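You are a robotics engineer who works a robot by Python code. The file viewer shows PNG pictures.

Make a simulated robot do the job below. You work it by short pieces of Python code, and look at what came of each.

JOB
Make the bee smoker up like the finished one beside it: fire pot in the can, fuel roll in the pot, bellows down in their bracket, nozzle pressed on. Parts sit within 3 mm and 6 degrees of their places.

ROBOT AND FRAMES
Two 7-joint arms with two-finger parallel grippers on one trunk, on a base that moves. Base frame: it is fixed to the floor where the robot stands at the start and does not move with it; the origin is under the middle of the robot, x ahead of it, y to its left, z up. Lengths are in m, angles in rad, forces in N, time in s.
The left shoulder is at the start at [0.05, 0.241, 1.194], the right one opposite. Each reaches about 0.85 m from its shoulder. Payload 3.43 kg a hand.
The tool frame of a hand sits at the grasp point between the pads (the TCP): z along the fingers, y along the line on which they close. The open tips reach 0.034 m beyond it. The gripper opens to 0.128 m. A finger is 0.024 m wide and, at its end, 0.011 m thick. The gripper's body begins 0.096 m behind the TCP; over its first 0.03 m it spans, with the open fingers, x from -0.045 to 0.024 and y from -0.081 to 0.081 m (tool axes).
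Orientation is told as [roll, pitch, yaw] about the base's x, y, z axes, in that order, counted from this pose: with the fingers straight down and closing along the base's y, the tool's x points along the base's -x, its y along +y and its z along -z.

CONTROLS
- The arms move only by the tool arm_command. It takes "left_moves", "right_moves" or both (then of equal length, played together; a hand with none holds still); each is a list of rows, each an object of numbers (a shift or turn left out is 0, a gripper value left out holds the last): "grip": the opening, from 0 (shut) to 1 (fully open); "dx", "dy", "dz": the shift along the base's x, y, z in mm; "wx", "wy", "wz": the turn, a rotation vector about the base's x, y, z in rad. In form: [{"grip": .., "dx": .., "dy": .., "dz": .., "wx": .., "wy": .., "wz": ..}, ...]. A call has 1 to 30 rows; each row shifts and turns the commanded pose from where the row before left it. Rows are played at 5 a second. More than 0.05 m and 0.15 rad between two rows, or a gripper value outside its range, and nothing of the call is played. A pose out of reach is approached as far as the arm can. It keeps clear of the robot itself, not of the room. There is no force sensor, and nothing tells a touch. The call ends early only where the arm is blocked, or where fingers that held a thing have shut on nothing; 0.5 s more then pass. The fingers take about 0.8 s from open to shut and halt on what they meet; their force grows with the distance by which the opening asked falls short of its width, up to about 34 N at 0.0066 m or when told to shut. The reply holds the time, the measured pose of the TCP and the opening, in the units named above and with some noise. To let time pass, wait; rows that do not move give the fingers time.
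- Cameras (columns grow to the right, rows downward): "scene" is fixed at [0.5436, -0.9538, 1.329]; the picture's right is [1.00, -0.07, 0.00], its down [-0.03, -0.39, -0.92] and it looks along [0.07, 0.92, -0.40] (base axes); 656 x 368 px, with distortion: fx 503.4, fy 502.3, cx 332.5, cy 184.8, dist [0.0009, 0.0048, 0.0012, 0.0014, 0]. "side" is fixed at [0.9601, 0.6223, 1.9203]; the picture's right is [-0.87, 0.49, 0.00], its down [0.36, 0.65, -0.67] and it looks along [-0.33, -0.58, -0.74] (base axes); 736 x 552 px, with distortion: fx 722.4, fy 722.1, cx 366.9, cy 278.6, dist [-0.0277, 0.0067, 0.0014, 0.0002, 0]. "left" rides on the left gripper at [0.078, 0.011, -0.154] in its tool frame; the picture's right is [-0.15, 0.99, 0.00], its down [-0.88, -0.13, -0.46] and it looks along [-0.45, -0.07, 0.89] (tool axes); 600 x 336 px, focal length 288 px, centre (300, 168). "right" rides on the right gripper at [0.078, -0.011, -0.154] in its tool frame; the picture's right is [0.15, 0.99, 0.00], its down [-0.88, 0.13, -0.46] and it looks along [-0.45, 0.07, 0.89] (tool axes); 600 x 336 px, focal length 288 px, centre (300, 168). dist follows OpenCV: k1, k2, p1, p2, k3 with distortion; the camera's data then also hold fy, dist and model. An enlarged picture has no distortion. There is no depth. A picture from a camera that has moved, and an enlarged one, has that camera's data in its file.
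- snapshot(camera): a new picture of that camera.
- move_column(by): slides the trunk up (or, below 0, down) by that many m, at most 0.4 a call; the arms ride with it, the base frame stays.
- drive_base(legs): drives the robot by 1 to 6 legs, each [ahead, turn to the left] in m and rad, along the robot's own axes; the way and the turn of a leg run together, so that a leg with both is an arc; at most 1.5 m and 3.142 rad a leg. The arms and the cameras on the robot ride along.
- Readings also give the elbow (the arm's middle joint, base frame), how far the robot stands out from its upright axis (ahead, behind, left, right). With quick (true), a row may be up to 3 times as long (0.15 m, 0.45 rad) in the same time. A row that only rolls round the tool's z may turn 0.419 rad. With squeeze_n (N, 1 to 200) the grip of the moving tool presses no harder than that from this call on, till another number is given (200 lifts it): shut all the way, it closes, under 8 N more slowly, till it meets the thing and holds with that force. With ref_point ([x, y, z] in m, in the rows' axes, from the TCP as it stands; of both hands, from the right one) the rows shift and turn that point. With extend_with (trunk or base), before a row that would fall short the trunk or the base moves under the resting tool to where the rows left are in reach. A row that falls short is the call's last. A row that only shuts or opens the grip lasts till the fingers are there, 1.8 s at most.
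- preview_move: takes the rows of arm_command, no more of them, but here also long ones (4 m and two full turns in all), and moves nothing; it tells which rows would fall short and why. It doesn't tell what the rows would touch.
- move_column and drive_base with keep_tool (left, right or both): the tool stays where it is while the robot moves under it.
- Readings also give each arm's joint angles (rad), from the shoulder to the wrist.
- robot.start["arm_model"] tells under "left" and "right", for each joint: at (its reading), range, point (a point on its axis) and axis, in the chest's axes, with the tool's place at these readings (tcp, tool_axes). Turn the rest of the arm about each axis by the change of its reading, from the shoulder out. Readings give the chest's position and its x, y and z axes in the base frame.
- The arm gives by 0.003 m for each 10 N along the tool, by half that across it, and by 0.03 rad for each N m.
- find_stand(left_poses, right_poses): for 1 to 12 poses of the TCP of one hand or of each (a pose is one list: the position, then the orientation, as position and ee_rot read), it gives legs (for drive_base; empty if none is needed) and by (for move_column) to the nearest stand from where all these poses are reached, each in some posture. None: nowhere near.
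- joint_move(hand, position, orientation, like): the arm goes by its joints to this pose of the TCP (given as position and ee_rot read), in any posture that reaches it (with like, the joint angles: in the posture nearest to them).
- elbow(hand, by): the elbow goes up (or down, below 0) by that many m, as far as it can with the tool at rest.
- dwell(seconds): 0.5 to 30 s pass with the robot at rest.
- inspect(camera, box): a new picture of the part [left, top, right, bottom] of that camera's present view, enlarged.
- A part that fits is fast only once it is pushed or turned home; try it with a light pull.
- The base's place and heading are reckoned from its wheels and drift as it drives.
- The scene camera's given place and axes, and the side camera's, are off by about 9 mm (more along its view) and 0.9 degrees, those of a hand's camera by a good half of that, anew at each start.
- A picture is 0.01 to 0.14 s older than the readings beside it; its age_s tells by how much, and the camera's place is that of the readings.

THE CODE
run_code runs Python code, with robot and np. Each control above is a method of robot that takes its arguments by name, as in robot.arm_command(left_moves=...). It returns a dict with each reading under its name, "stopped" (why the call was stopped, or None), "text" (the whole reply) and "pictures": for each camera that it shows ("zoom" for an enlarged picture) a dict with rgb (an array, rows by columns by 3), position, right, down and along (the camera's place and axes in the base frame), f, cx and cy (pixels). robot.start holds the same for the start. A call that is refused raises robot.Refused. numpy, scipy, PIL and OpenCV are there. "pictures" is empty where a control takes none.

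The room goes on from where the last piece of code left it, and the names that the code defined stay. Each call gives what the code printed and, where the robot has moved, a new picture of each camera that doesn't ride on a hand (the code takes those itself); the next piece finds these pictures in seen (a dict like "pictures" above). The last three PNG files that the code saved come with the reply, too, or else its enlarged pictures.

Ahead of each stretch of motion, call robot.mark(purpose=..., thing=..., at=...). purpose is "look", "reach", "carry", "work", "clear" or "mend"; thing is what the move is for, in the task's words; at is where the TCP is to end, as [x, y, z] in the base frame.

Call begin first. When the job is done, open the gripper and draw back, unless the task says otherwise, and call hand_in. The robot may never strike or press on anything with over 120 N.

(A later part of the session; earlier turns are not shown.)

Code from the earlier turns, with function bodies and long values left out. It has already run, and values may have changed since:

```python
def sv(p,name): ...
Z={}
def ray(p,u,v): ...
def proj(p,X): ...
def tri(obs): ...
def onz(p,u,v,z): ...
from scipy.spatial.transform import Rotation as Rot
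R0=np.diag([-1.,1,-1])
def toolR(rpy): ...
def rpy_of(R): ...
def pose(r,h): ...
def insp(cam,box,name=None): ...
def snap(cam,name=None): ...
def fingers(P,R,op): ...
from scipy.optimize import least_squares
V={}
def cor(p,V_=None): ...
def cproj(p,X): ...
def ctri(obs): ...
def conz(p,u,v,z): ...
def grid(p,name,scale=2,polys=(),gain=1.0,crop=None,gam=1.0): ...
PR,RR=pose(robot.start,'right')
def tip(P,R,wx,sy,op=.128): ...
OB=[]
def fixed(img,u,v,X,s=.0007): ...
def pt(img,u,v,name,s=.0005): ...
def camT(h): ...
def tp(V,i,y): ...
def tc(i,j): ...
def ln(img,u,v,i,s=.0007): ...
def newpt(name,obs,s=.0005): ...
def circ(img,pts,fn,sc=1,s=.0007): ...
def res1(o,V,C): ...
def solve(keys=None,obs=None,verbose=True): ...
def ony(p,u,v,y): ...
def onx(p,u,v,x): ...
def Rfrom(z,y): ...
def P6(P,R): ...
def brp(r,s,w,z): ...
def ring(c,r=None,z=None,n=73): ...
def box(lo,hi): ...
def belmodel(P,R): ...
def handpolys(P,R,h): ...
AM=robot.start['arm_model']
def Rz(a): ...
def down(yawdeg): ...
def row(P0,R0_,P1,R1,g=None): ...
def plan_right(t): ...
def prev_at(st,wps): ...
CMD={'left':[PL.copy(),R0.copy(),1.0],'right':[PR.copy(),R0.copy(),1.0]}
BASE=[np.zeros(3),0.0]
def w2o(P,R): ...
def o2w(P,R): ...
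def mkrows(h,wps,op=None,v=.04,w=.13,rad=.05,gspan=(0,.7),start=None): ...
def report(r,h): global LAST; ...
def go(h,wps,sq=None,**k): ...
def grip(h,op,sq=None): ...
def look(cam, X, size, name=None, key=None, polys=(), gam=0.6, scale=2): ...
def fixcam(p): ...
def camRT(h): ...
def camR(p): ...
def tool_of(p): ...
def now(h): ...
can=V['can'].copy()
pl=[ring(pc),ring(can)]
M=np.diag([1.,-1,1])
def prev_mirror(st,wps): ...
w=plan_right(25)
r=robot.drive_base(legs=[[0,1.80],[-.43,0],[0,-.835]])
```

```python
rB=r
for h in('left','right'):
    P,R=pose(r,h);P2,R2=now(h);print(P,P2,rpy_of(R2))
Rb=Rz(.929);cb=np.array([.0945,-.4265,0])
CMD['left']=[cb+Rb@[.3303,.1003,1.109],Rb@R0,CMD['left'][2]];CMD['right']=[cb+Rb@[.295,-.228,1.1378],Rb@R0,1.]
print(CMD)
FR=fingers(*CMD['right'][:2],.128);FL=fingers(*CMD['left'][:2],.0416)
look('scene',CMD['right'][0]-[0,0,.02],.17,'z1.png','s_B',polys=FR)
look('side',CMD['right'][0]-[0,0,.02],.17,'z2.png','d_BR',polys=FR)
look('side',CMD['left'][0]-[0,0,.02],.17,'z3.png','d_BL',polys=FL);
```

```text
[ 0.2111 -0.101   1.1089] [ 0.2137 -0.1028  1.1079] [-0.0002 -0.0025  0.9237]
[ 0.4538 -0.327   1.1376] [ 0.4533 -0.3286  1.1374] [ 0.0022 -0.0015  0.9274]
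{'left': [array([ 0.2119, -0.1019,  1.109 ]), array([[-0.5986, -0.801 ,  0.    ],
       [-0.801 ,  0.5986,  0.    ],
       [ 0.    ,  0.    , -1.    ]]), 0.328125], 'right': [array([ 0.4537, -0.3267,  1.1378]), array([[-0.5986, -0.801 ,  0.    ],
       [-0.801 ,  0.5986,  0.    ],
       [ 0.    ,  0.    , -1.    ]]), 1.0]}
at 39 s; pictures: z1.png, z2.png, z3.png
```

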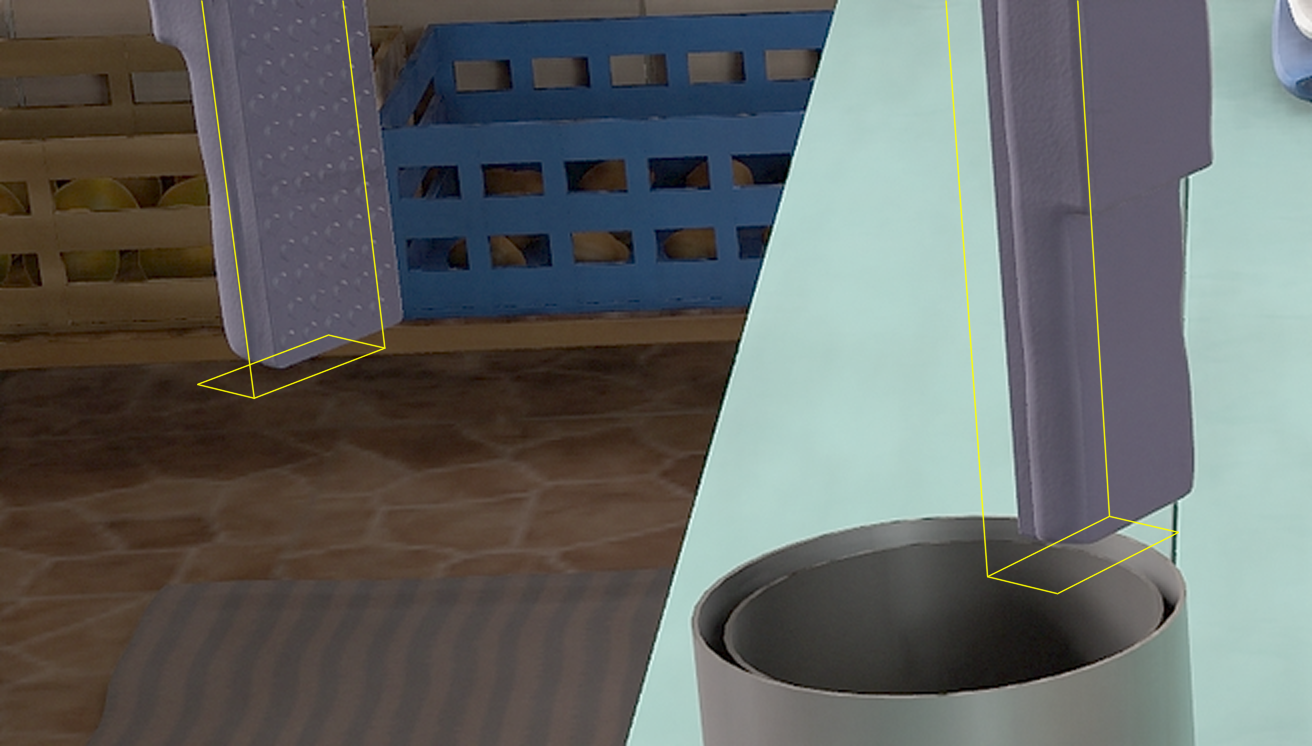

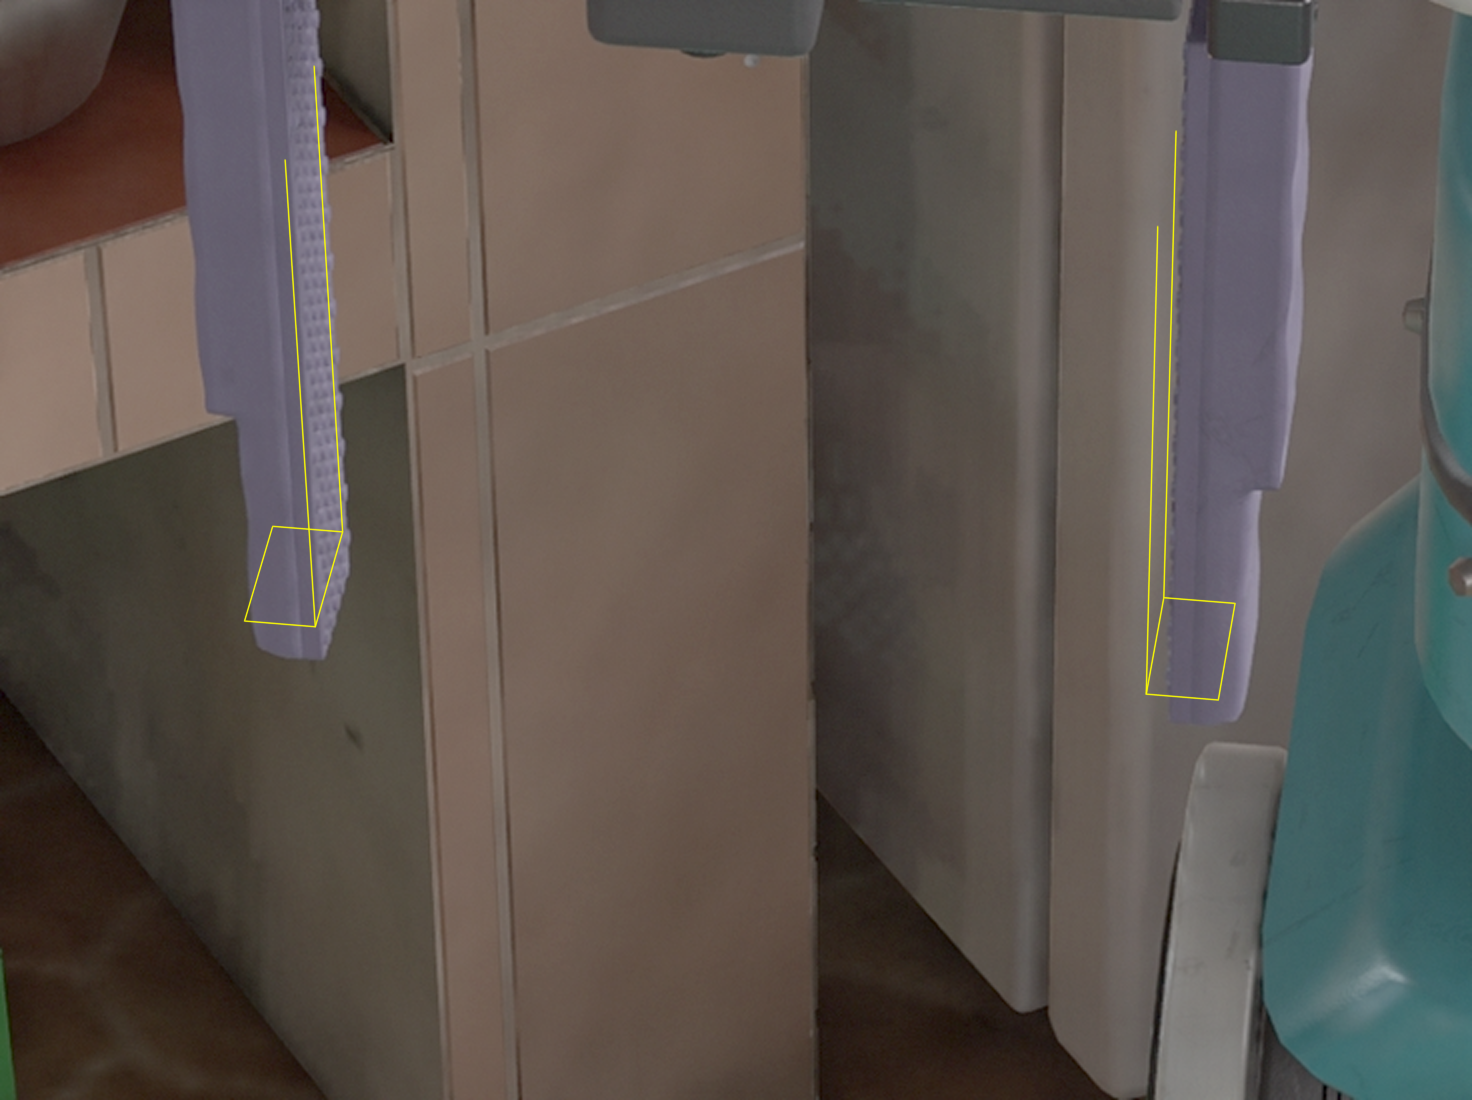

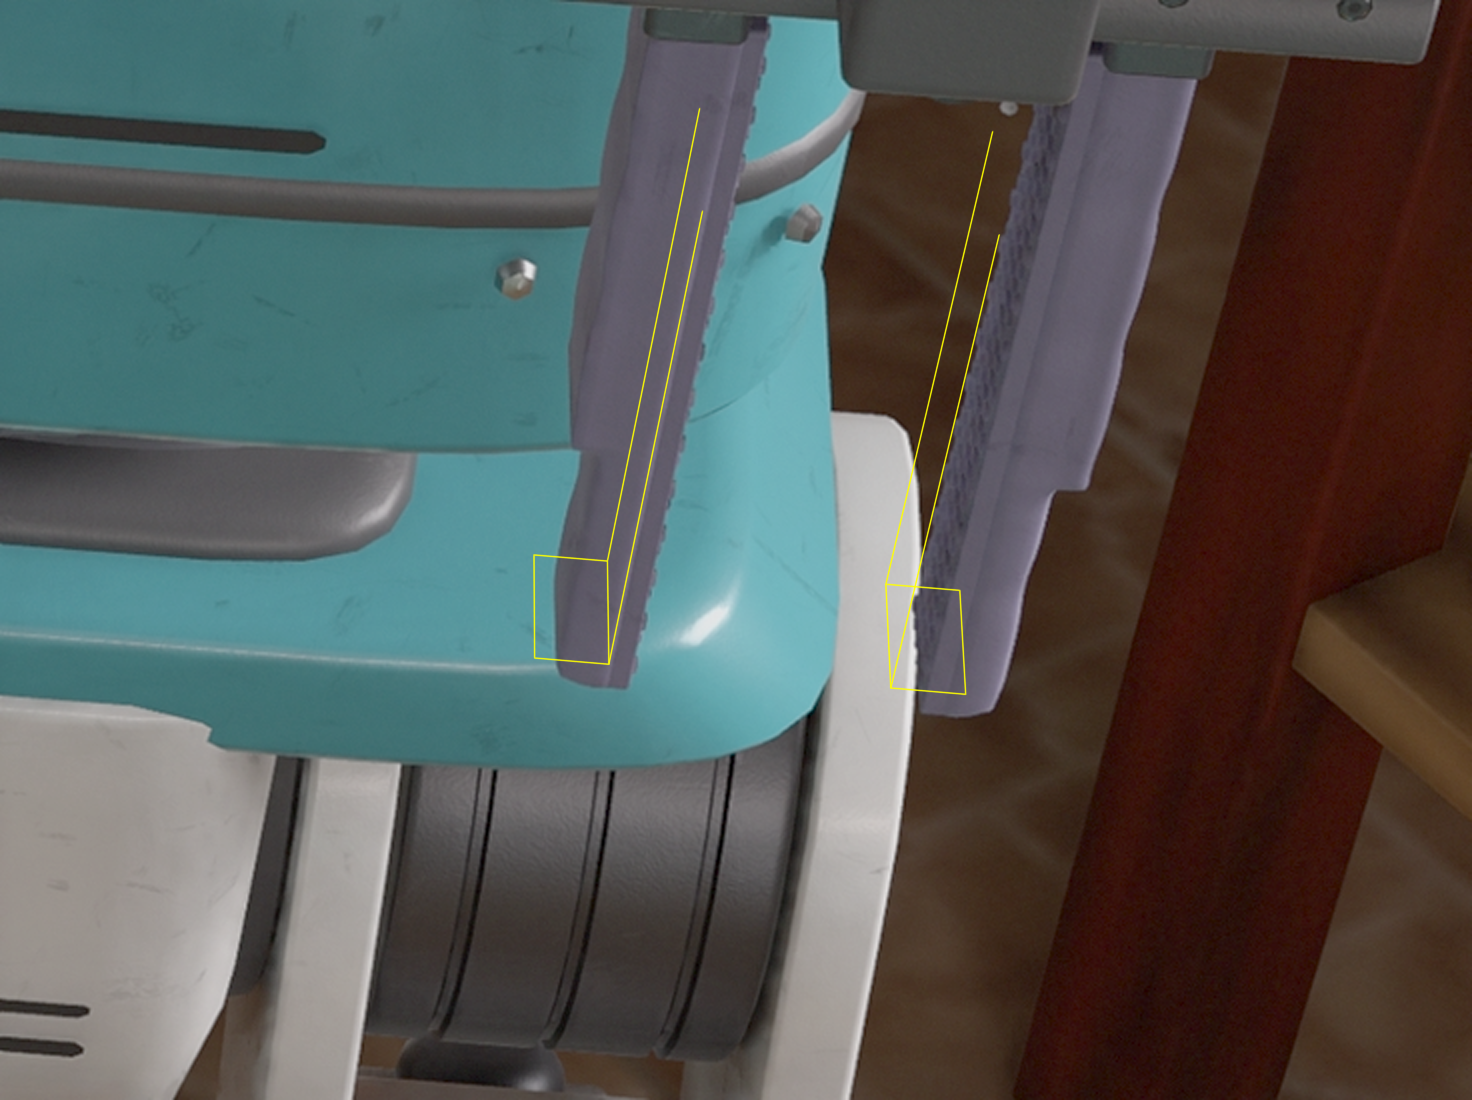

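```python
V['base']=np.zeros(3)
def fixedB(img,u,v,X,s=.0007): OB.append(('p',img,u,v,lambda V,X=X:Rz(V['base'][2])@X+[V['base'][0],V['base'][1],0],s))
P,R=CMD['right'][:2]
fixedB('s_B',278/2,370/2,tip(P,R,-1,1));fixedB('s_B',403/2,320/2,tip(P,R,1,1));fixedB('s_B',1017/2,532/2,tip(P,R,-1,-1))
fixedB('d_BR',323/2,661/2,tip(P,R,1,-1));fixedB('d_BR',1170/2,722/2,tip(P,R,1,1))
P,R=CMD['left'][:2]
fixedB('d_BL',628/2,689/2,tip(P,R,1,-1,.0416));fixedB('d_BL',920/2,713/2,tip(P,R,1,1,.0416))
solve(['base'],verbose=False);print(V['base']);print([np.round(res1(o,V,{})*1000,1) for o in OB[-7:]])
def setbase(): BASE[0]=np.array([V['base'][0],V['base'][1],0]);BASE[1]=V['base'][2]
setbase()
def fk(h,q,full=False):
    m=AM[h];Rt=np.eye(3);t=np.zeros(3);pts=[]
    for i in range(7):
        a=np.array(m['axis'][i]);p=np.array(m['point'][i]);pts.append(Rt@p+t);Ri=Rot.from_rotvec(a/np.linalg.norm(a)*(q[i]-m['at'][i])).as_matrix()
        t=t+Rt@(p-Ri@p);Rt=Rt@Ri
    P=Rt@np.array(m['tcp'])+t;R=Rt@np.array(m['tool_axes']).T
    return (P,R,pts) if full else (P,R)
CH=o2w(cb+[0,0,1.194],Rz(.929));print('chest',CH[0],rpy_of(CH[1]@R0))
def fkw(h,q):
    P,R,pts=fk(h,q,True);return CH[0]+CH[1]@P,CH[1]@R,[CH[0]+CH[1]@p for p in pts]
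def ik(h,P,R,q0,wq=.01):
    lo,hi=np.array(AM[h]['range']).T
    def f(q):
        p,r,_=fkw(h,q);return np.concatenate([(p-P)*3,Rot.from_matrix(r@R.T).as_rotvec(),wq*(q-q0)])
    s=least_squares(f,np.clip(q0,lo+.03,hi-.03),bounds=(lo+.02,hi-.02));return s.x,np.linalg.norm(s.fun[:6])
q0=np.array(rB['right_joint angles'])
for yaw in(-90,-60,-40):
  for z in(1.06,1.13):
    q,e=ik('right',np.array([.70,-.2,z]),down(yaw),np.array([2.1,.6,-1.6,1.2,-1.1,1.5,-1.5]));print(yaw,z,q,e)
    print(np.array([np.concatenate([fkw('right',q0+(q-q0)*s)[0],fkw('right',q0+(q-q0)*s)[2][3]]) for s in np.linspace(0,1,7)]))
```

```text
[-0.0011  0.0041  0.0103]
[array([0.2, 1. ]), array([0.5, 1.1]), array([-0.4,  2.1]), array([0.8, 0.6]), array([-0.9,  0.8]), array([1.1, 0.1]), array([-0.2, -0.2])]
chest [ 0.0978 -0.4214  1.194 ] [0.     0.     0.9393]
-90 1.06 [ 2.0269  0.836  -1.9817  1.311  -1.2653  1.5897 -0.2162] 0.00026151765626580804
[[ 0.4557 -0.3188  1.1372  0.5298 -0.608   1.4088]
 [ 0.5547 -0.3375  1.1639  0.5333 -0.6903  1.3488]
 [ 0.6203 -0.3532  1.1399  0.5513 -0.7195  1.2678]
 [ 0.6465 -0.3259  1.0874  0.5823 -0.6927  1.201 ]
 [ 0.6446 -0.2677  1.0424  0.6146 -0.6263  1.1779]
 [ 0.6495 -0.2171  1.0252  0.6312 -0.5489  1.209 ]
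 [ 0.7001 -0.2     1.06    0.6171 -0.4887  1.2843]]
-90 1.13 [ 2.1291  0.7763 -1.9596  1.1971 -1.2148  1.73   -0.2595] 0.000224220310034639
[[ 0.4557 -0.3188  1.1372  0.5298 -0.608   1.4088]
 [ 0.5568 -0.3395  1.1719  0.5333 -0.6929  1.3461]
 [ 0.6234 -0.3568  1.153   0.5529 -0.7197  1.2621]
 [ 0.6502 -0.3272  1.1068  0.5863 -0.6866  1.1969]
 [ 0.6491 -0.2655  1.0729  0.6188 -0.6141  1.1818]
 [ 0.6547 -0.2137  1.0724  0.6308 -0.5352  1.2254]
 [ 0.7    -0.2     1.13    0.6062 -0.4803  1.3116]]
-60 1.06 [ 2.0002  0.8434 -1.9361  1.3112 -1.2903  1.6087 -0.7339] 0.0001730324941848676
[[ 0.4557 -0.3188  1.1372  0.5298 -0.608   1.4088]
 [ 0.555  -0.3375  1.1644  0.5335 -0.6897  1.3493]
 [ 0.6217 -0.3542  1.1412  0.5512 -0.7192  1.2689]
 [ 0.6494 -0.3288  1.0889  0.5818 -0.6934  1.2019]
 [ 0.6488 -0.2715  1.0438  0.614  -0.6281  1.1773]
 [ 0.6532 -0.2199  1.0265  0.6312 -0.5506  1.2061]
 [ 0.7    -0.2     1.06    0.6187 -0.4889  1.2791]]
-60 1.13 [ 2.1014  0.7839 -1.9083  1.1973 -1.2449  1.7505 -0.7755] 0.00013410982181977265
[[ 0.4557 -0.3188  1.1372  0.5298 -0.608   1.4088]
 [ 0.5573 -0.3395  1.1726  0.5334 -0.6922  1.3466]
 [ 0.625  -0.358   1.1546  0.5528 -0.7195  1.2632]
 [ 0.6535 -0.3304  1.1086  0.5857 -0.6875  1.1977]
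 [ 0.6539 -0.2696  1.0745  0.6182 -0.616   1.1809]
 [ 0.6587 -0.2167  1.0739  0.6311 -0.5367  1.222 ]
 [ 0.7    -0.2     1.13    0.6084 -0.4799  1.3061]]
-40 1.06 [ 1.9848  0.8472 -1.9101  1.3114 -1.3045  1.6195 -1.0798] 0.00011657770524425951
[[ 0.4557 -0.3188  1.1372  0.5298 -0.608   1.4088]
 [ 0.5552 -0.3375  1.1647  0.5335 -0.6893  1.3496]
 [ 0.6224 -0.3548  1.142   0.5512 -0.719   1.2695]
 [ 0.651  -0.3304  1.0898  0.5815 -0.6938  1.2024]
 [ 0.6512 -0.2736  1.0446  0.6136 -0.629   1.1769]
 [ 0.6552 -0.2214  1.0272  0.6312 -0.5515  1.2044]
 [ 0.7    -0.2     1.06    0.6196 -0.4889  1.2761]]
-40 1.13 [ 2.0853  0.7878 -1.8789  1.1975 -1.2619  1.7622 -1.1205] 7.579691266752833e-05
[[ 0.4557 -0.3188  1.1372  0.5298 -0.608   1.4088]
 [ 0.5575 -0.3395  1.173   0.5335 -0.6919  1.3469]
 [ 0.6259 -0.3587  1.1555  0.5527 -0.7193  1.2638]
 [ 0.6553 -0.3322  1.1097  0.5854 -0.688   1.1982]
 [ 0.6565 -0.272   1.0754  0.6179 -0.617   1.1804]
 [ 0.6609 -0.2183  1.0747  0.6312 -0.5375  1.22  ]
 [ 0.7    -0.2     1.13    0.6096 -0.4796  1.3029]]
at 39 s; pictures: none, as the robot has not moved
```

```python
del OB[-7:]
V['base']=np.append(V['base'],0.)
def fixedB(img,u,v,X,s=.0007): OB.append(('p',img,u,v,lambda V,X=X:Rz(V['base'][2])@X+[V['base'][0],V['base'][1],V['base'][3]],s))
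def setbase(): BASE[0]=V['base'][[0,1,3]].copy();BASE[1]=V['base'][2]
P,R=CMD['right'][:2]
fixedB('s_B',278/2,370/2,tip(P,R,-1,1));fixedB('s_B',403/2,320/2,tip(P,R,1,1));fixedB('s_B',1017/2,532/2,tip(P,R,-1,-1))
fixedB('d_BR',323/2,661/2,tip(P,R,1,-1));fixedB('d_BR',1170/2,722/2,tip(P,R,1,1))
P,R=CMD['left'][:2]
fixedB('d_BL',628/2,689/2,tip(P,R,1,-1,.0416));fixedB('d_BL',920/2,713/2,tip(P,R,1,1,.0416))
solve(['base'],verbose=False);setbase();print(V['base'])
Pw,Rw=np.array([.70,-.21,1.09]),down(-80)
q,e=ik('right',Pw,Rw,np.array([2.0,.6,-1.7,1.2,-1.2,1.5,-.4]))
P,R=w2o(Pw,Rw)
r=robot.joint_move(hand='right',position=[float(a) for a in P],orientation=[float(a) for a in rpy_of(R)],like=[float(a) for a in q])
CMD['right']=[P,R,1.];report(r,'right')
def prevlong(h,wps):
    P,R=CMD[h][:2];rows=[]
    for p,r_ in wps:
        p,r_=w2o(p,r_);rows.append(row(P,R,p,r_));P,R=p,r_
    return robot.preview_move(**{h+'_moves':rows})['text']
print(prevlong('right',plan_right(25)))
roll=V['roll'].copy();print(roll)
```

```text
[-0.      0.0056  0.0075  0.0012]
t 43.8 stopped None world [ 0.7005 -0.2092  1.0898] err mm [ 0.5  0.8 -0.2] rot err [-0.0033  0.0015 -0.0022] open 0.128
  q [1.99, 0.864, -1.815, 1.306, -1.332, 1.719, -0.382] elbow [0.6099, -0.5027, 1.276] chest [0.0938, -0.4264, 1.193] base [0.0924, -0.4284, 0.93]
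every row is in reach
[ 0.7073 -0.1857  0.922 ]
at 44 s; pictures: scene, side
```

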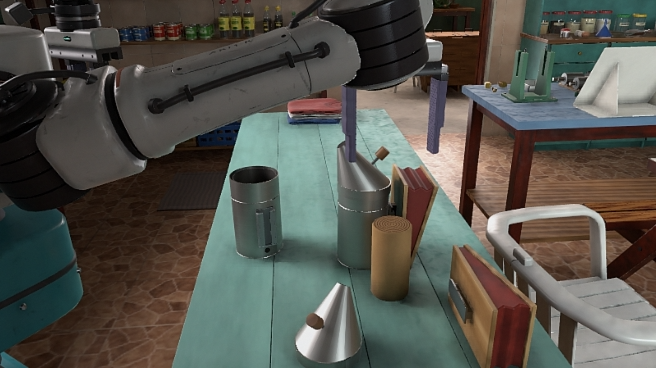

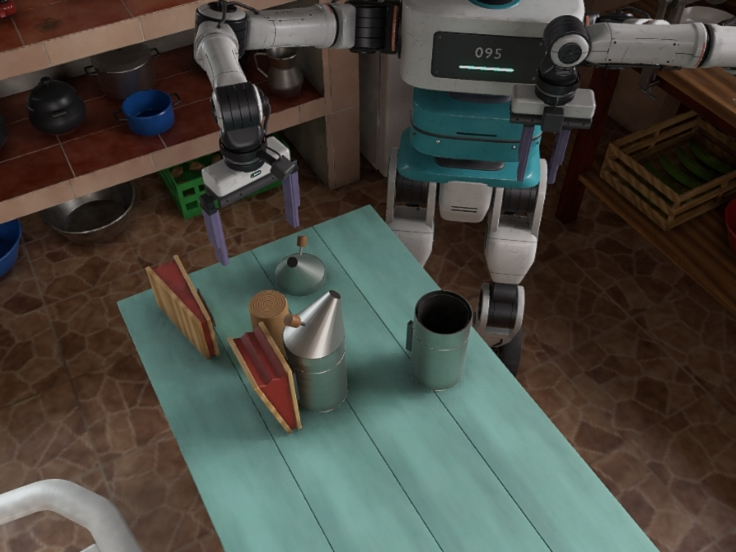

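```python
Z['r_over']=snap('right');fixcam(Z['r_over'])
r=go('right',[([roll[0],roll[1],1.0],down(-80)),([roll[0],roll[1],.946],down(-80))],op=.09,v=.03)
FR=fingers(*o2w(*CMD['right'][:2]),r['right_opening'])
look('scene',roll,.15,'z1.png','s_r1',polys=FR+[ring(V['rollc'])])
look('right',roll,.22,'z2.png','r_r1',polys=FR+[ring(V['rollc']),roll[None]]);print(tool_of(Z['r_r1'])[0])
look('side',roll,.15,'z3.png','d_r1',polys=FR+[ring(V['rollc'])]);
```

```text
t 45.7 stopped None world [ 0.7064 -0.1863  0.945 ] err mm [-0.9 -0.6 -1. ] rot err [-0.0003  0.002   0.0048] open 0.0898
  q [1.71, 0.831, -1.852, 1.281, -1.428, 1.433, -0.387] elbow [0.6196, -0.483, 1.2194] chest [0.0937, -0.4264, 1.193] base [0.0924, -0.4284, 0.93]
[ 0.7082 -0.1857  0.9462]
at 46 s; pictures: scene, side, z1.png, z2.png, z3.png
```

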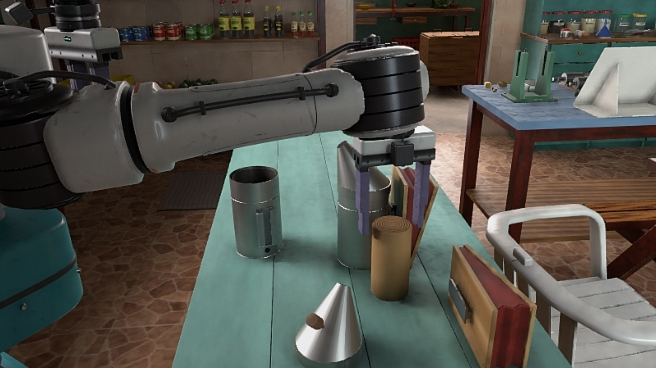

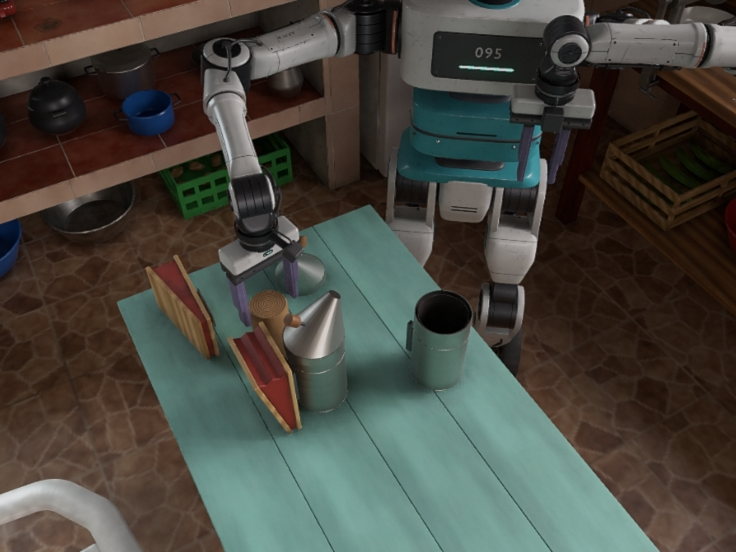

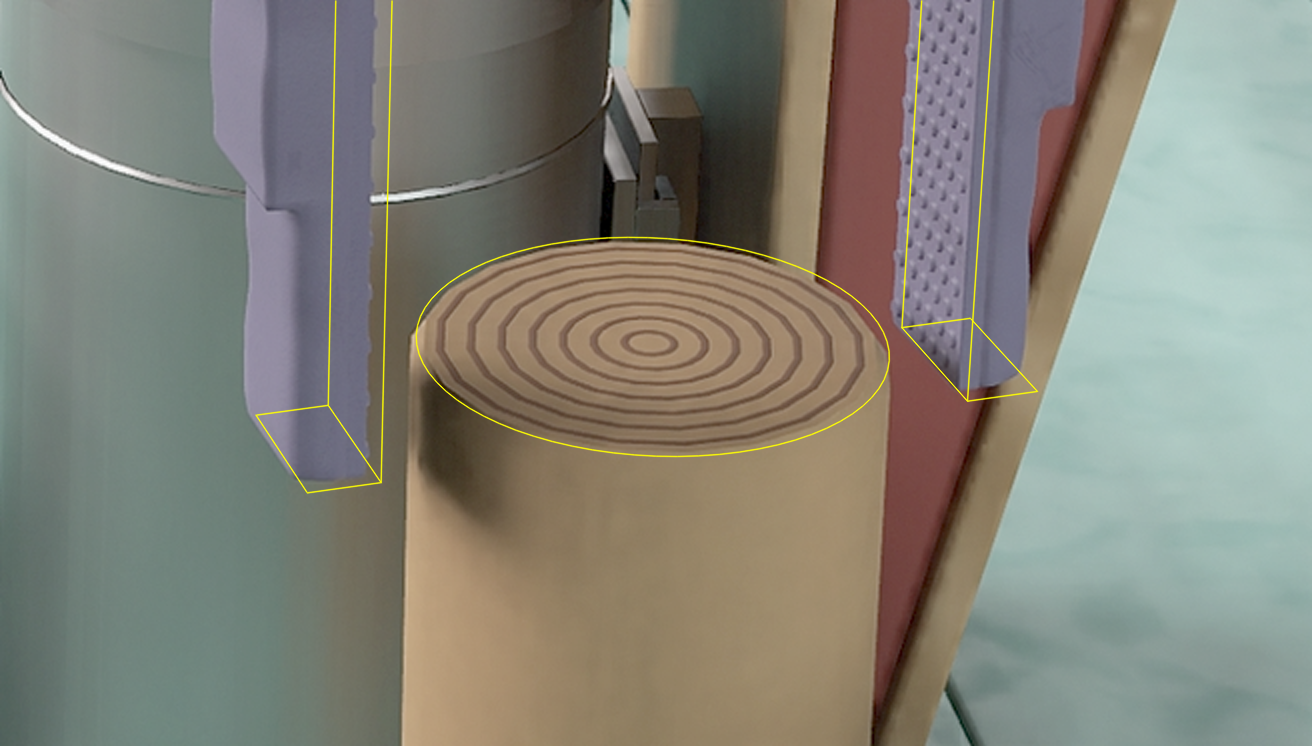

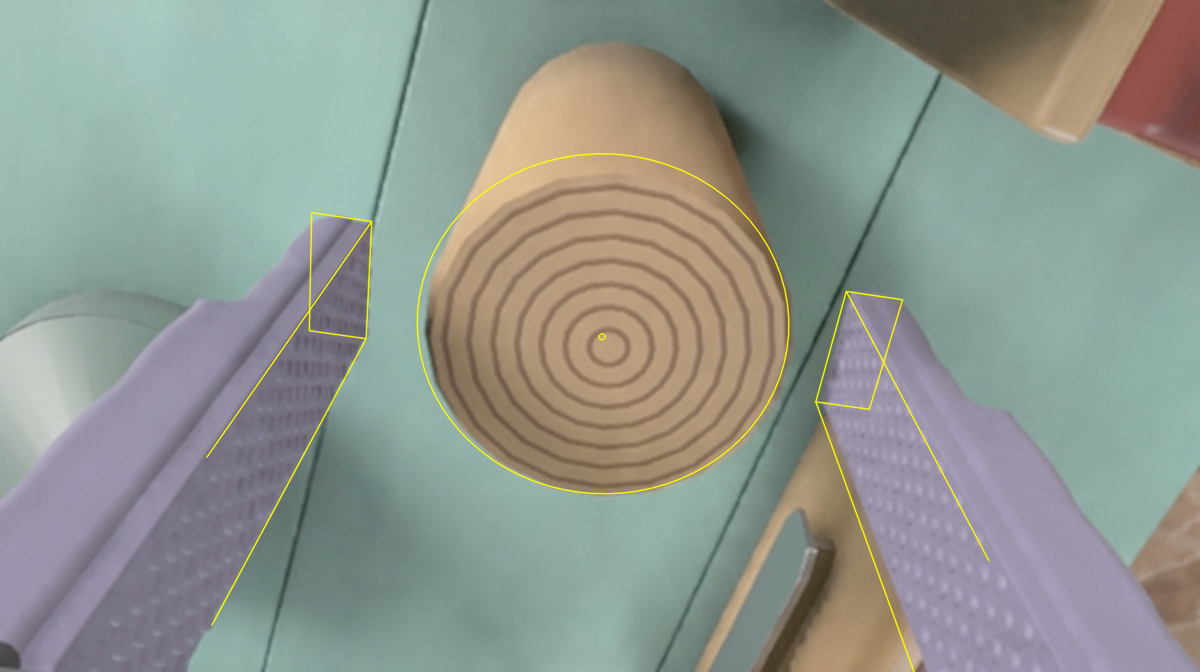

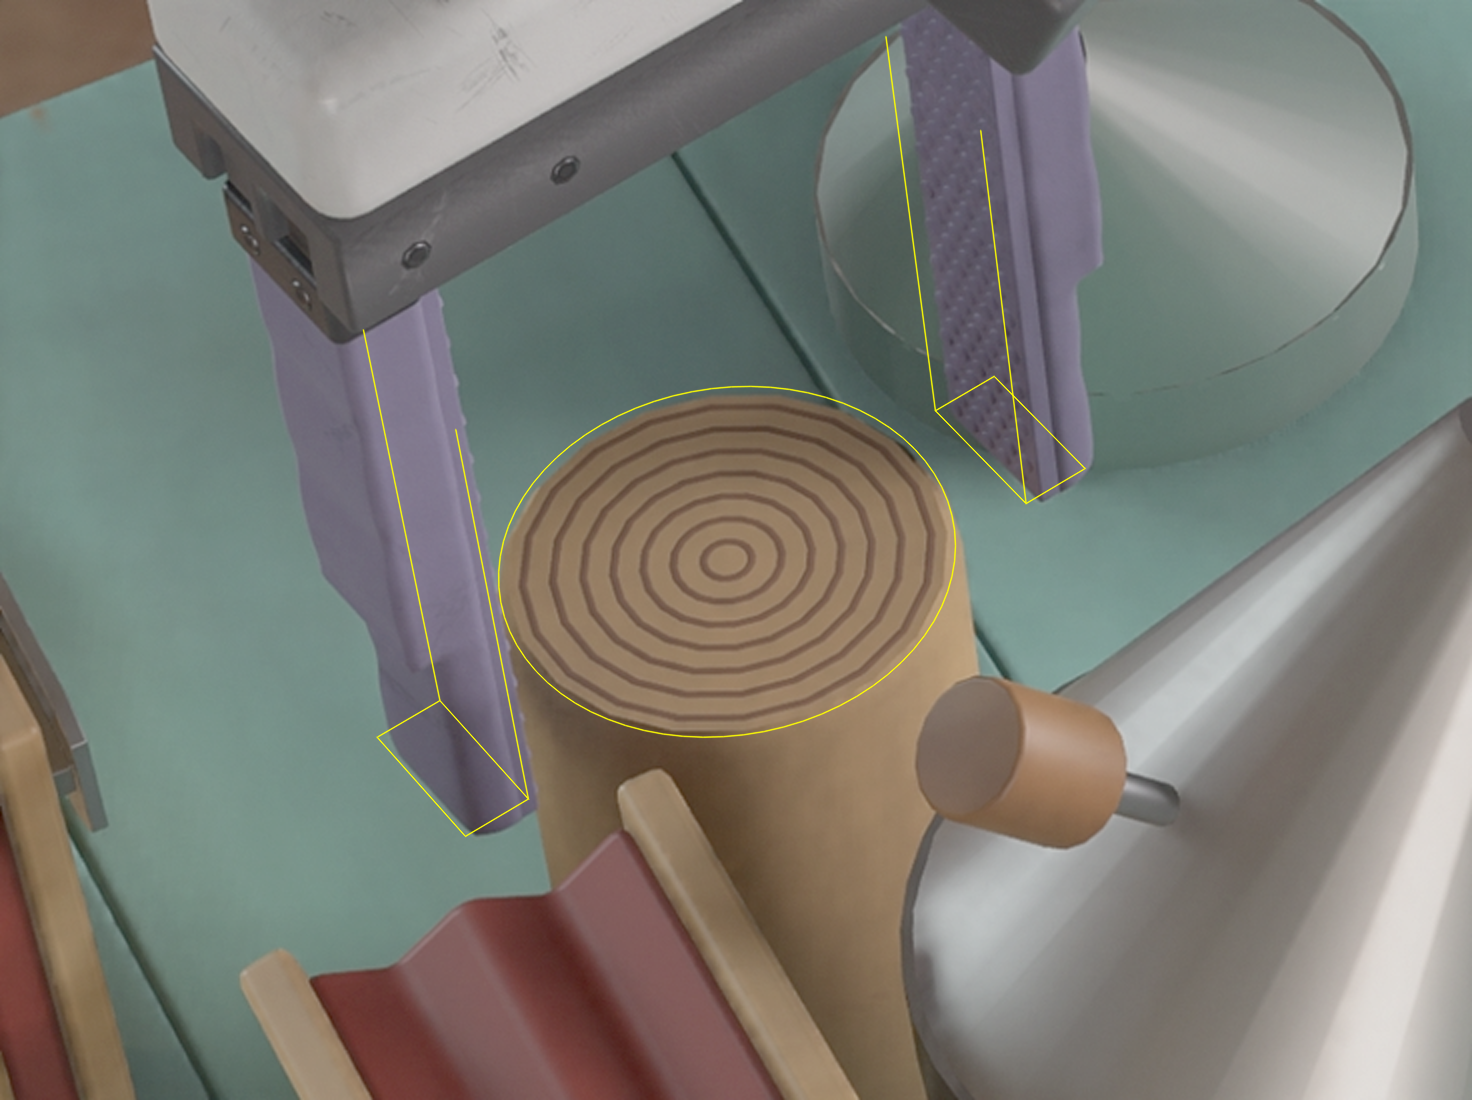

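```python
P,R=CMD['right'][:2]
# tool +y is world +x here; wx=+1 is the side away from the hand camera
fixedB('s_r1',368/2,474/2,tip(P,R,1,-1,.0898),.0004);fixedB('s_r1',963/2,394/2,tip(P,R,1,1,.0898),.0004);fixedB('s_r1',896/2,323/2,tip(P,R,-1,1,.0898),.0004)
fixedB('d_r1',1041/2,504/2,tip(P,R,-1,-1,.0898),.0004);fixedB('d_r1',536/2,806/2,tip(P,R,-1,1,.0898),.0004)
solve(['base'],verbose=False);setbase();print(V['base'],o2w(P,R)[0])
r=go('right',[([roll[0],roll[1],.9455],down(-80))],op=.078)
r=grip('right',0,sq=15)
assert .06<r['right_opening']<.072
robot.mark(purpose='carry',thing='fuel roll',at=[float(a) for a in w2o([.459,.003,.984],R0)[0]])
r=go('right',[([roll[0]-.005,roll[1]-.003,1.0],down(-80)),([.56,-.19,1.14],down(-80)),([.465,-.02,1.14],down(-80)),([.459,.0027,1.125],down(-80))],v=.036)
rc=np.array([.459,.0027,1.125-.0235,.034]);pl=[ring(rc),ring(rc,z=rc[2]-.141),ring(can)]
look('scene',[can[0],can[1],1.02],.38,'z1.png','s_r2',polys=pl);look('side',[can[0],can[1],1.02],.26,'z2.png','d_r2',polys=pl);
```

```text
[-0.0014  0.0044  0.0114  0.0013] [ 0.7066 -0.1841  0.9461]
t 46.4 stopped None world [ 0.7079 -0.1857  0.9447] err mm [ 0.6 -0.  -0.8] rot err [-0.0011  0.0008 -0.0014] open 0.0777
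  q [1.71, 0.836, -1.852, 1.283, -1.428, 1.433, -0.38] elbow [0.6221, -0.4835, 1.221] chest [0.0938, -0.4264, 1.193] base [0.0924, -0.4284, 0.93]
t 47.7 stopped None world [ 0.7079 -0.1857  0.9447] err mm [ 0.6 -0.  -0.8] rot err [-0.0011  0.0008 -0.0014] open 0.0685
  q [1.71, 0.836, -1.852, 1.285, -1.428, 1.433, -0.38] elbow [0.6221, -0.4835, 1.221] chest [0.0938, -0.4264, 1.193] base [0.0924, -0.4284, 0.93]
t 51.3 stopped None world [0.459  0.0023 1.1273] err mm [-0.  -0.4  2.3] rot err [-0.0011  0.0008 -0.0014] open 0.0685
  q [1.951, 0.066, -1.71, 0.878, -1.204, 1.731, 0.009] elbow [0.4931, -0.2988, 1.3058] chest [0.0938, -0.4263, 1.1935] base [0.0924, -0.4284, 0.93]
at 51 s; pictures: scene, side, z1.png, z2.png
```

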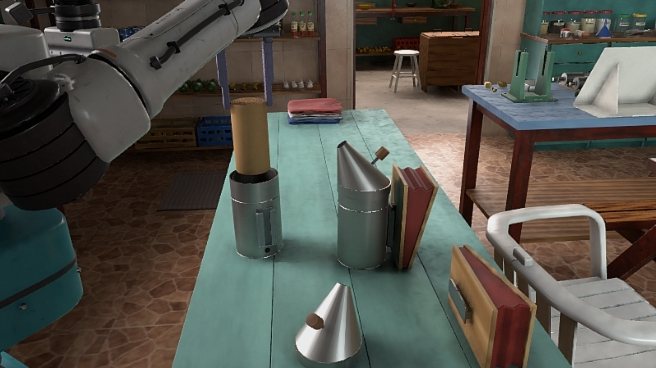

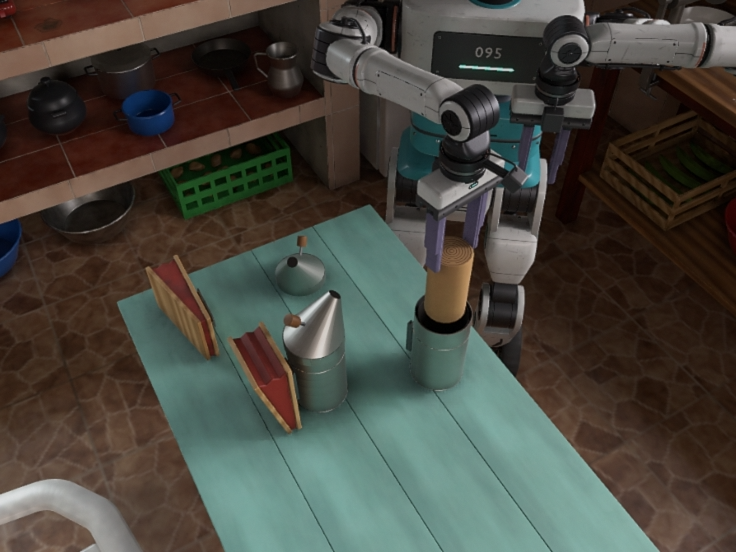

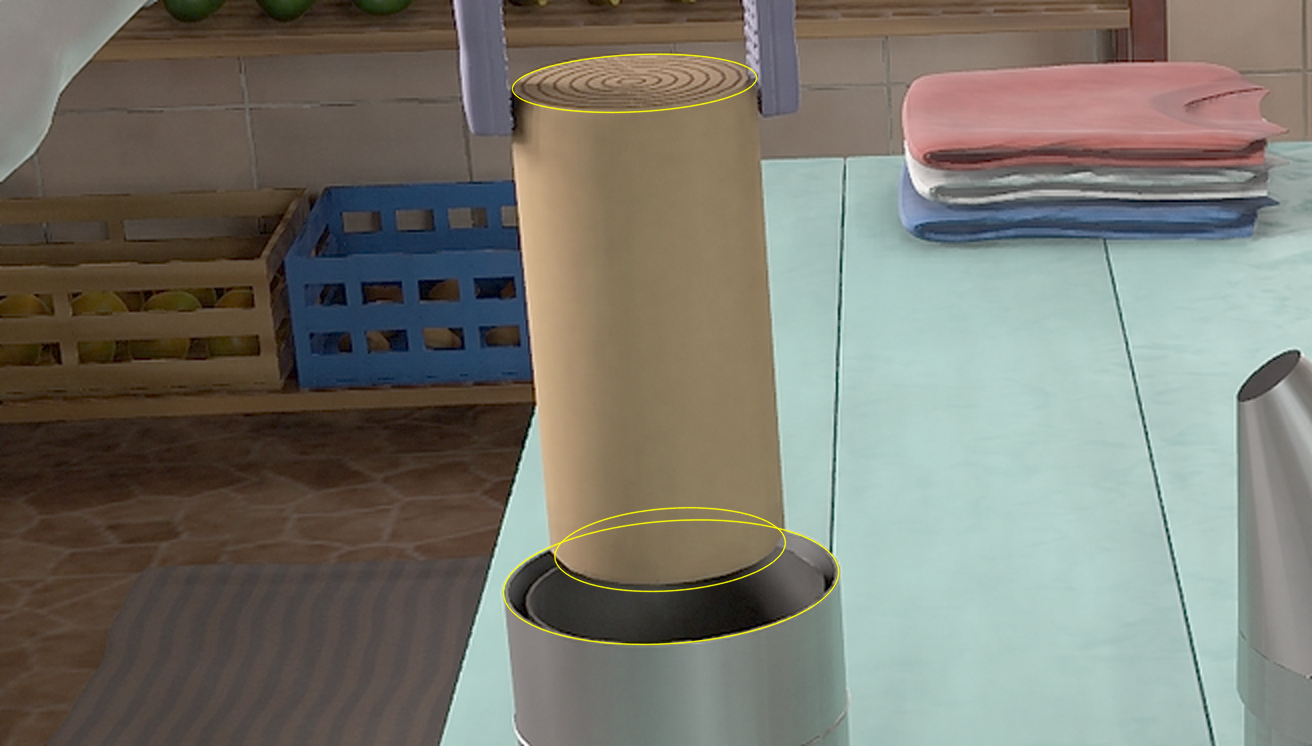

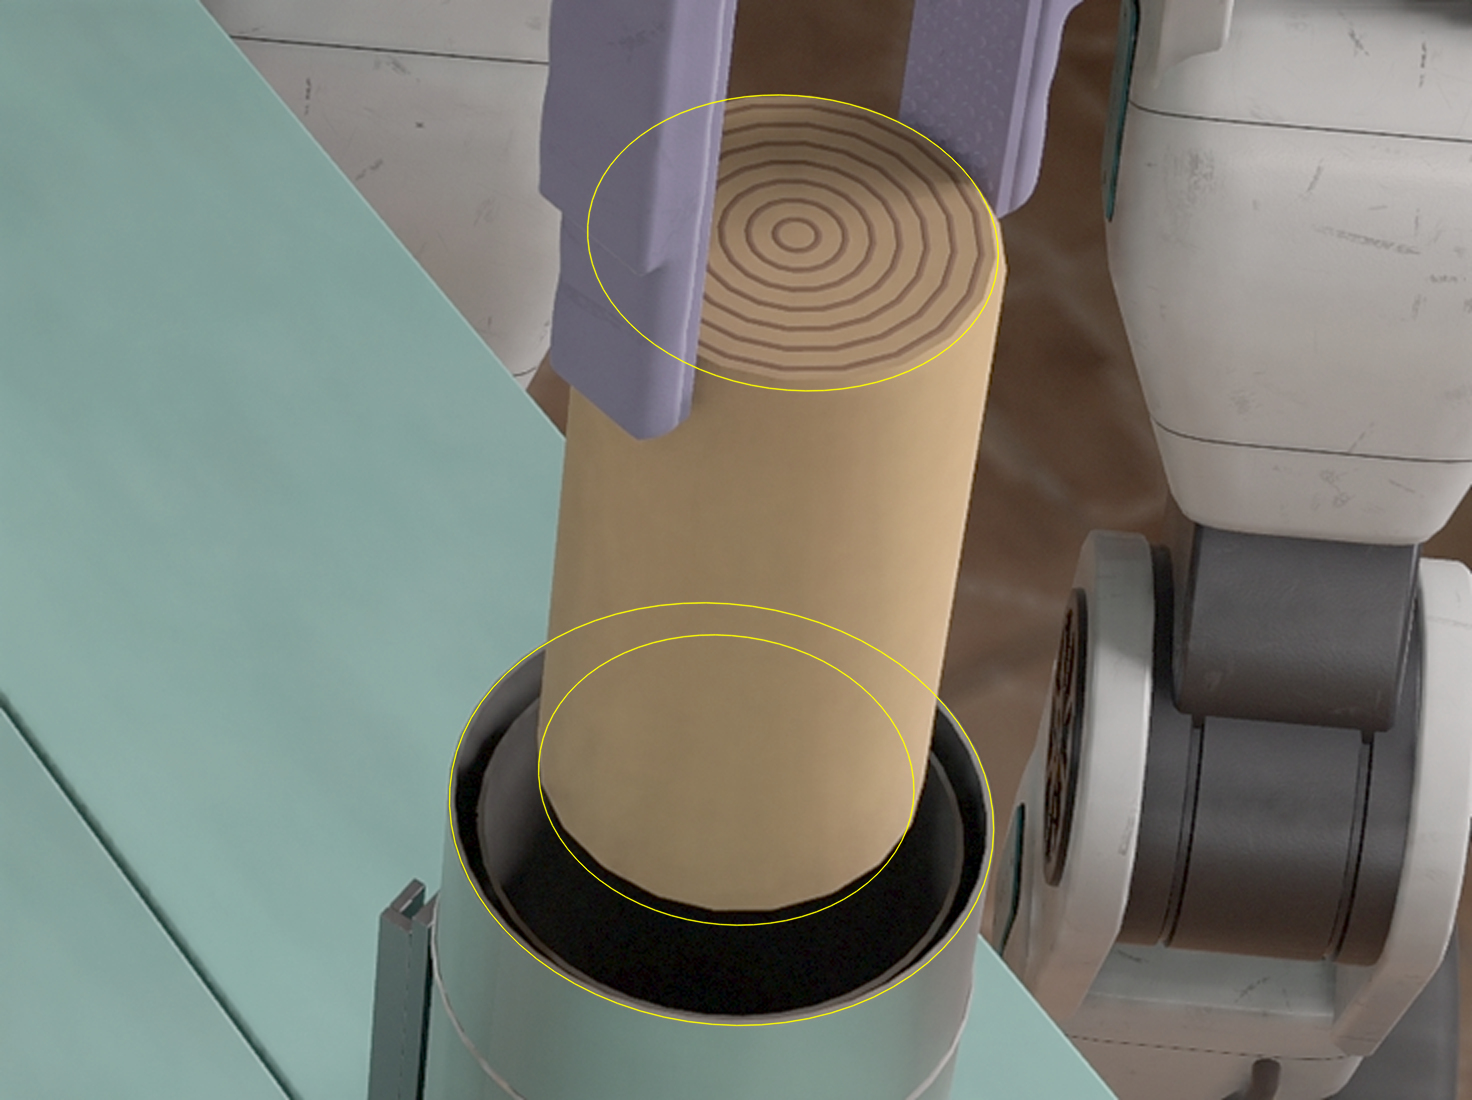

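```python
r=go('right',[([.4598,.003,.986],down(-80))],v=.02)
rc=np.array([.459,.0027,.986-.0235,.034]);pc=np.array([.4591,.003,.9462,.044]);pl=[ring(rc),rc[None,:3],ring(can)]
look('scene',can[:3],.2,'z1.png','s_r3',polys=pl);look('side',can[:3],.16,'z2.png','d_r3',polys=pl);
```

```text
t 53.6 stopped None world [0.4593 0.0047 0.9862] err mm [-0.5  1.7  0.2] rot err [-0.0011  0.0008 -0.0014] open 0.0685
  q [1.756, 0.134, -1.82, 1.072, -1.299, 1.468, 0.094] elbow [0.5166, -0.2983, 1.2489] chest [0.0941, -0.4269, 1.1941] base [0.0924, -0.4284, 0.93]
at 54 s; pictures: scene, side, z1.png, z2.png
```

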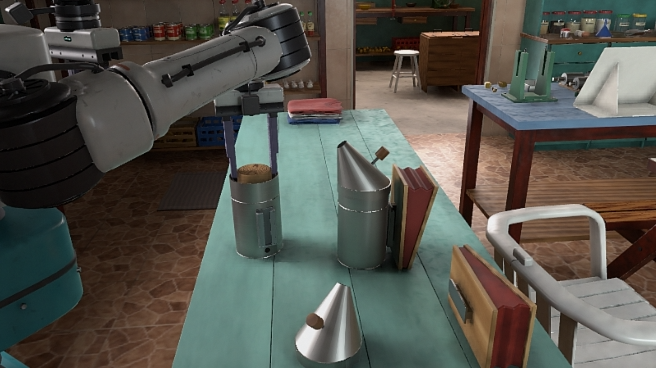

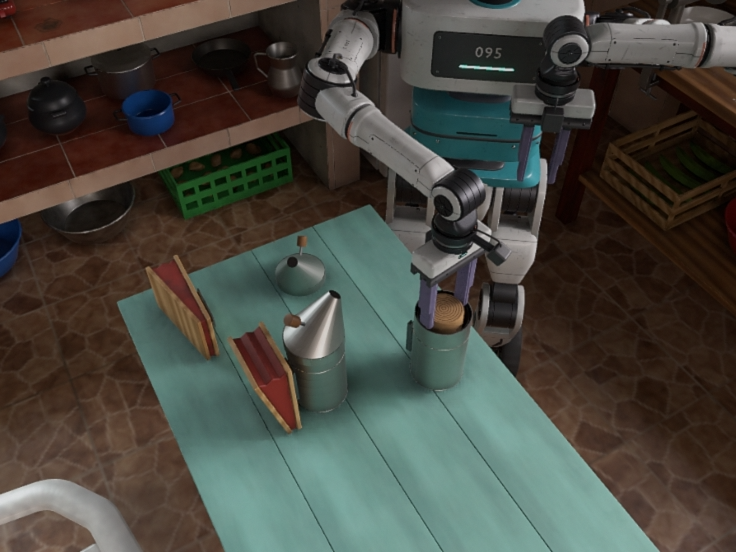

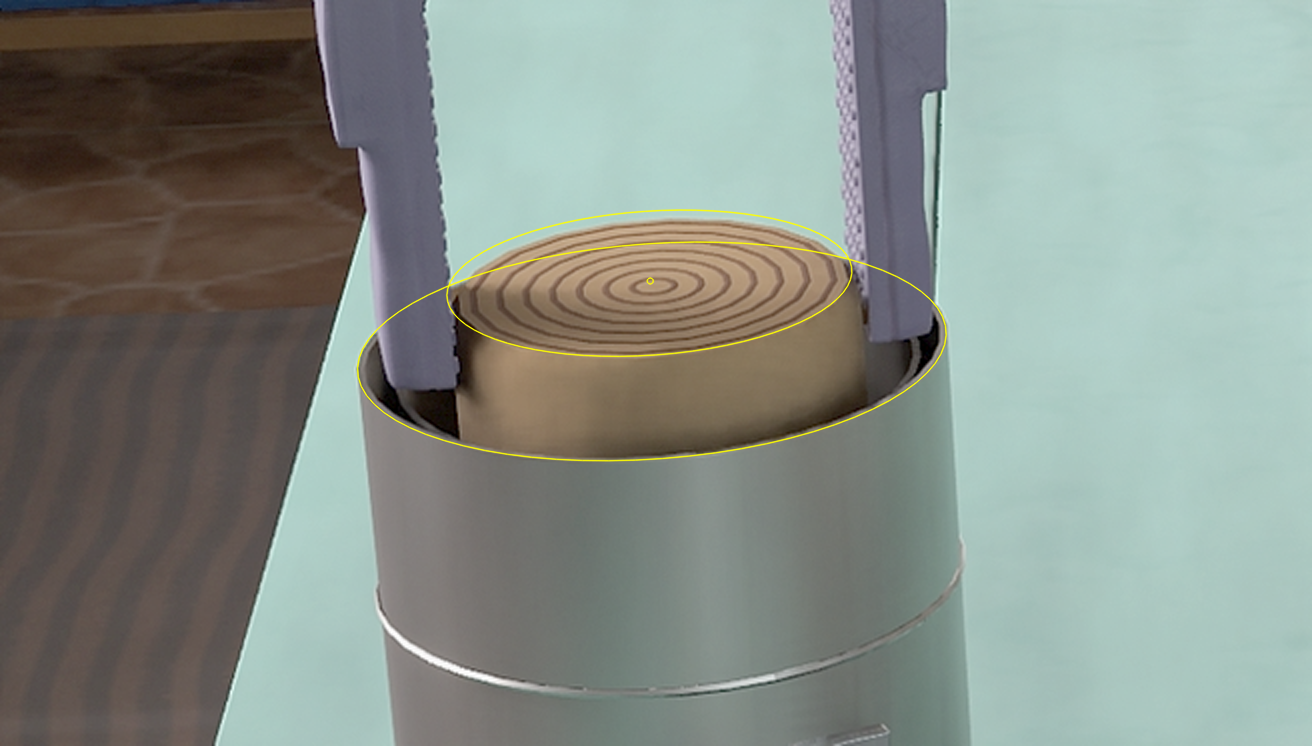

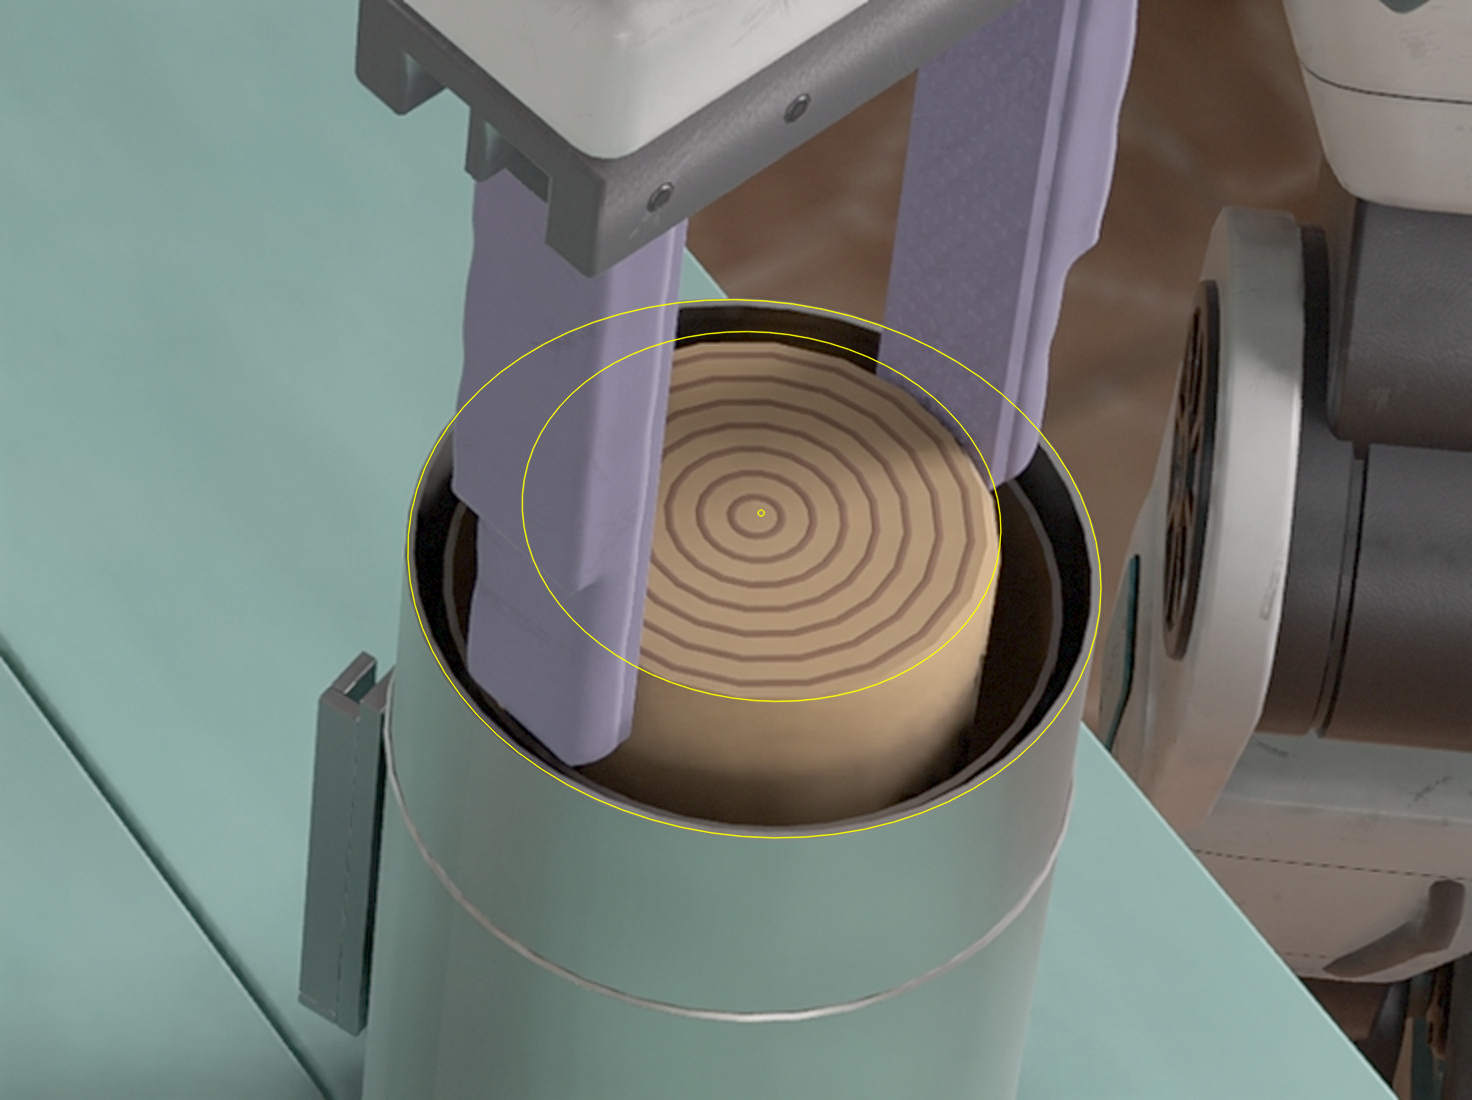

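```python
robot.mark(purpose='clear',thing='fuel roll',at=[float(a) for a in CMD['right'][0]])
r=grip('right',.076)
rc=np.array([.459,.0027,.943,.034]);pl=[ring(rc),rc[None,:3],ring(can)]
look('scene',can[:3],.2,'z1.png','s_r4',polys=pl);look('side',can[:3],.16,'z2.png','d_r4',polys=pl);look('right',can[:3],.22,'z3.png','r_r4');
```

```text
t 54.5 stopped None world [0.4591 0.0047 0.986 ] err mm [-0.7  1.7  0. ] rot err [-0.0011  0.0008 -0.0014] open 0.0788
  q [1.756, 0.134, -1.82, 1.072, -1.299, 1.466, 0.094] elbow [0.5166, -0.298, 1.2437] chest [0.0941, -0.427, 1.1941] base [0.0924, -0.4284, 0.93]
at 55 s; pictures: scene, side, z1.png, z2.png, z3.png
```

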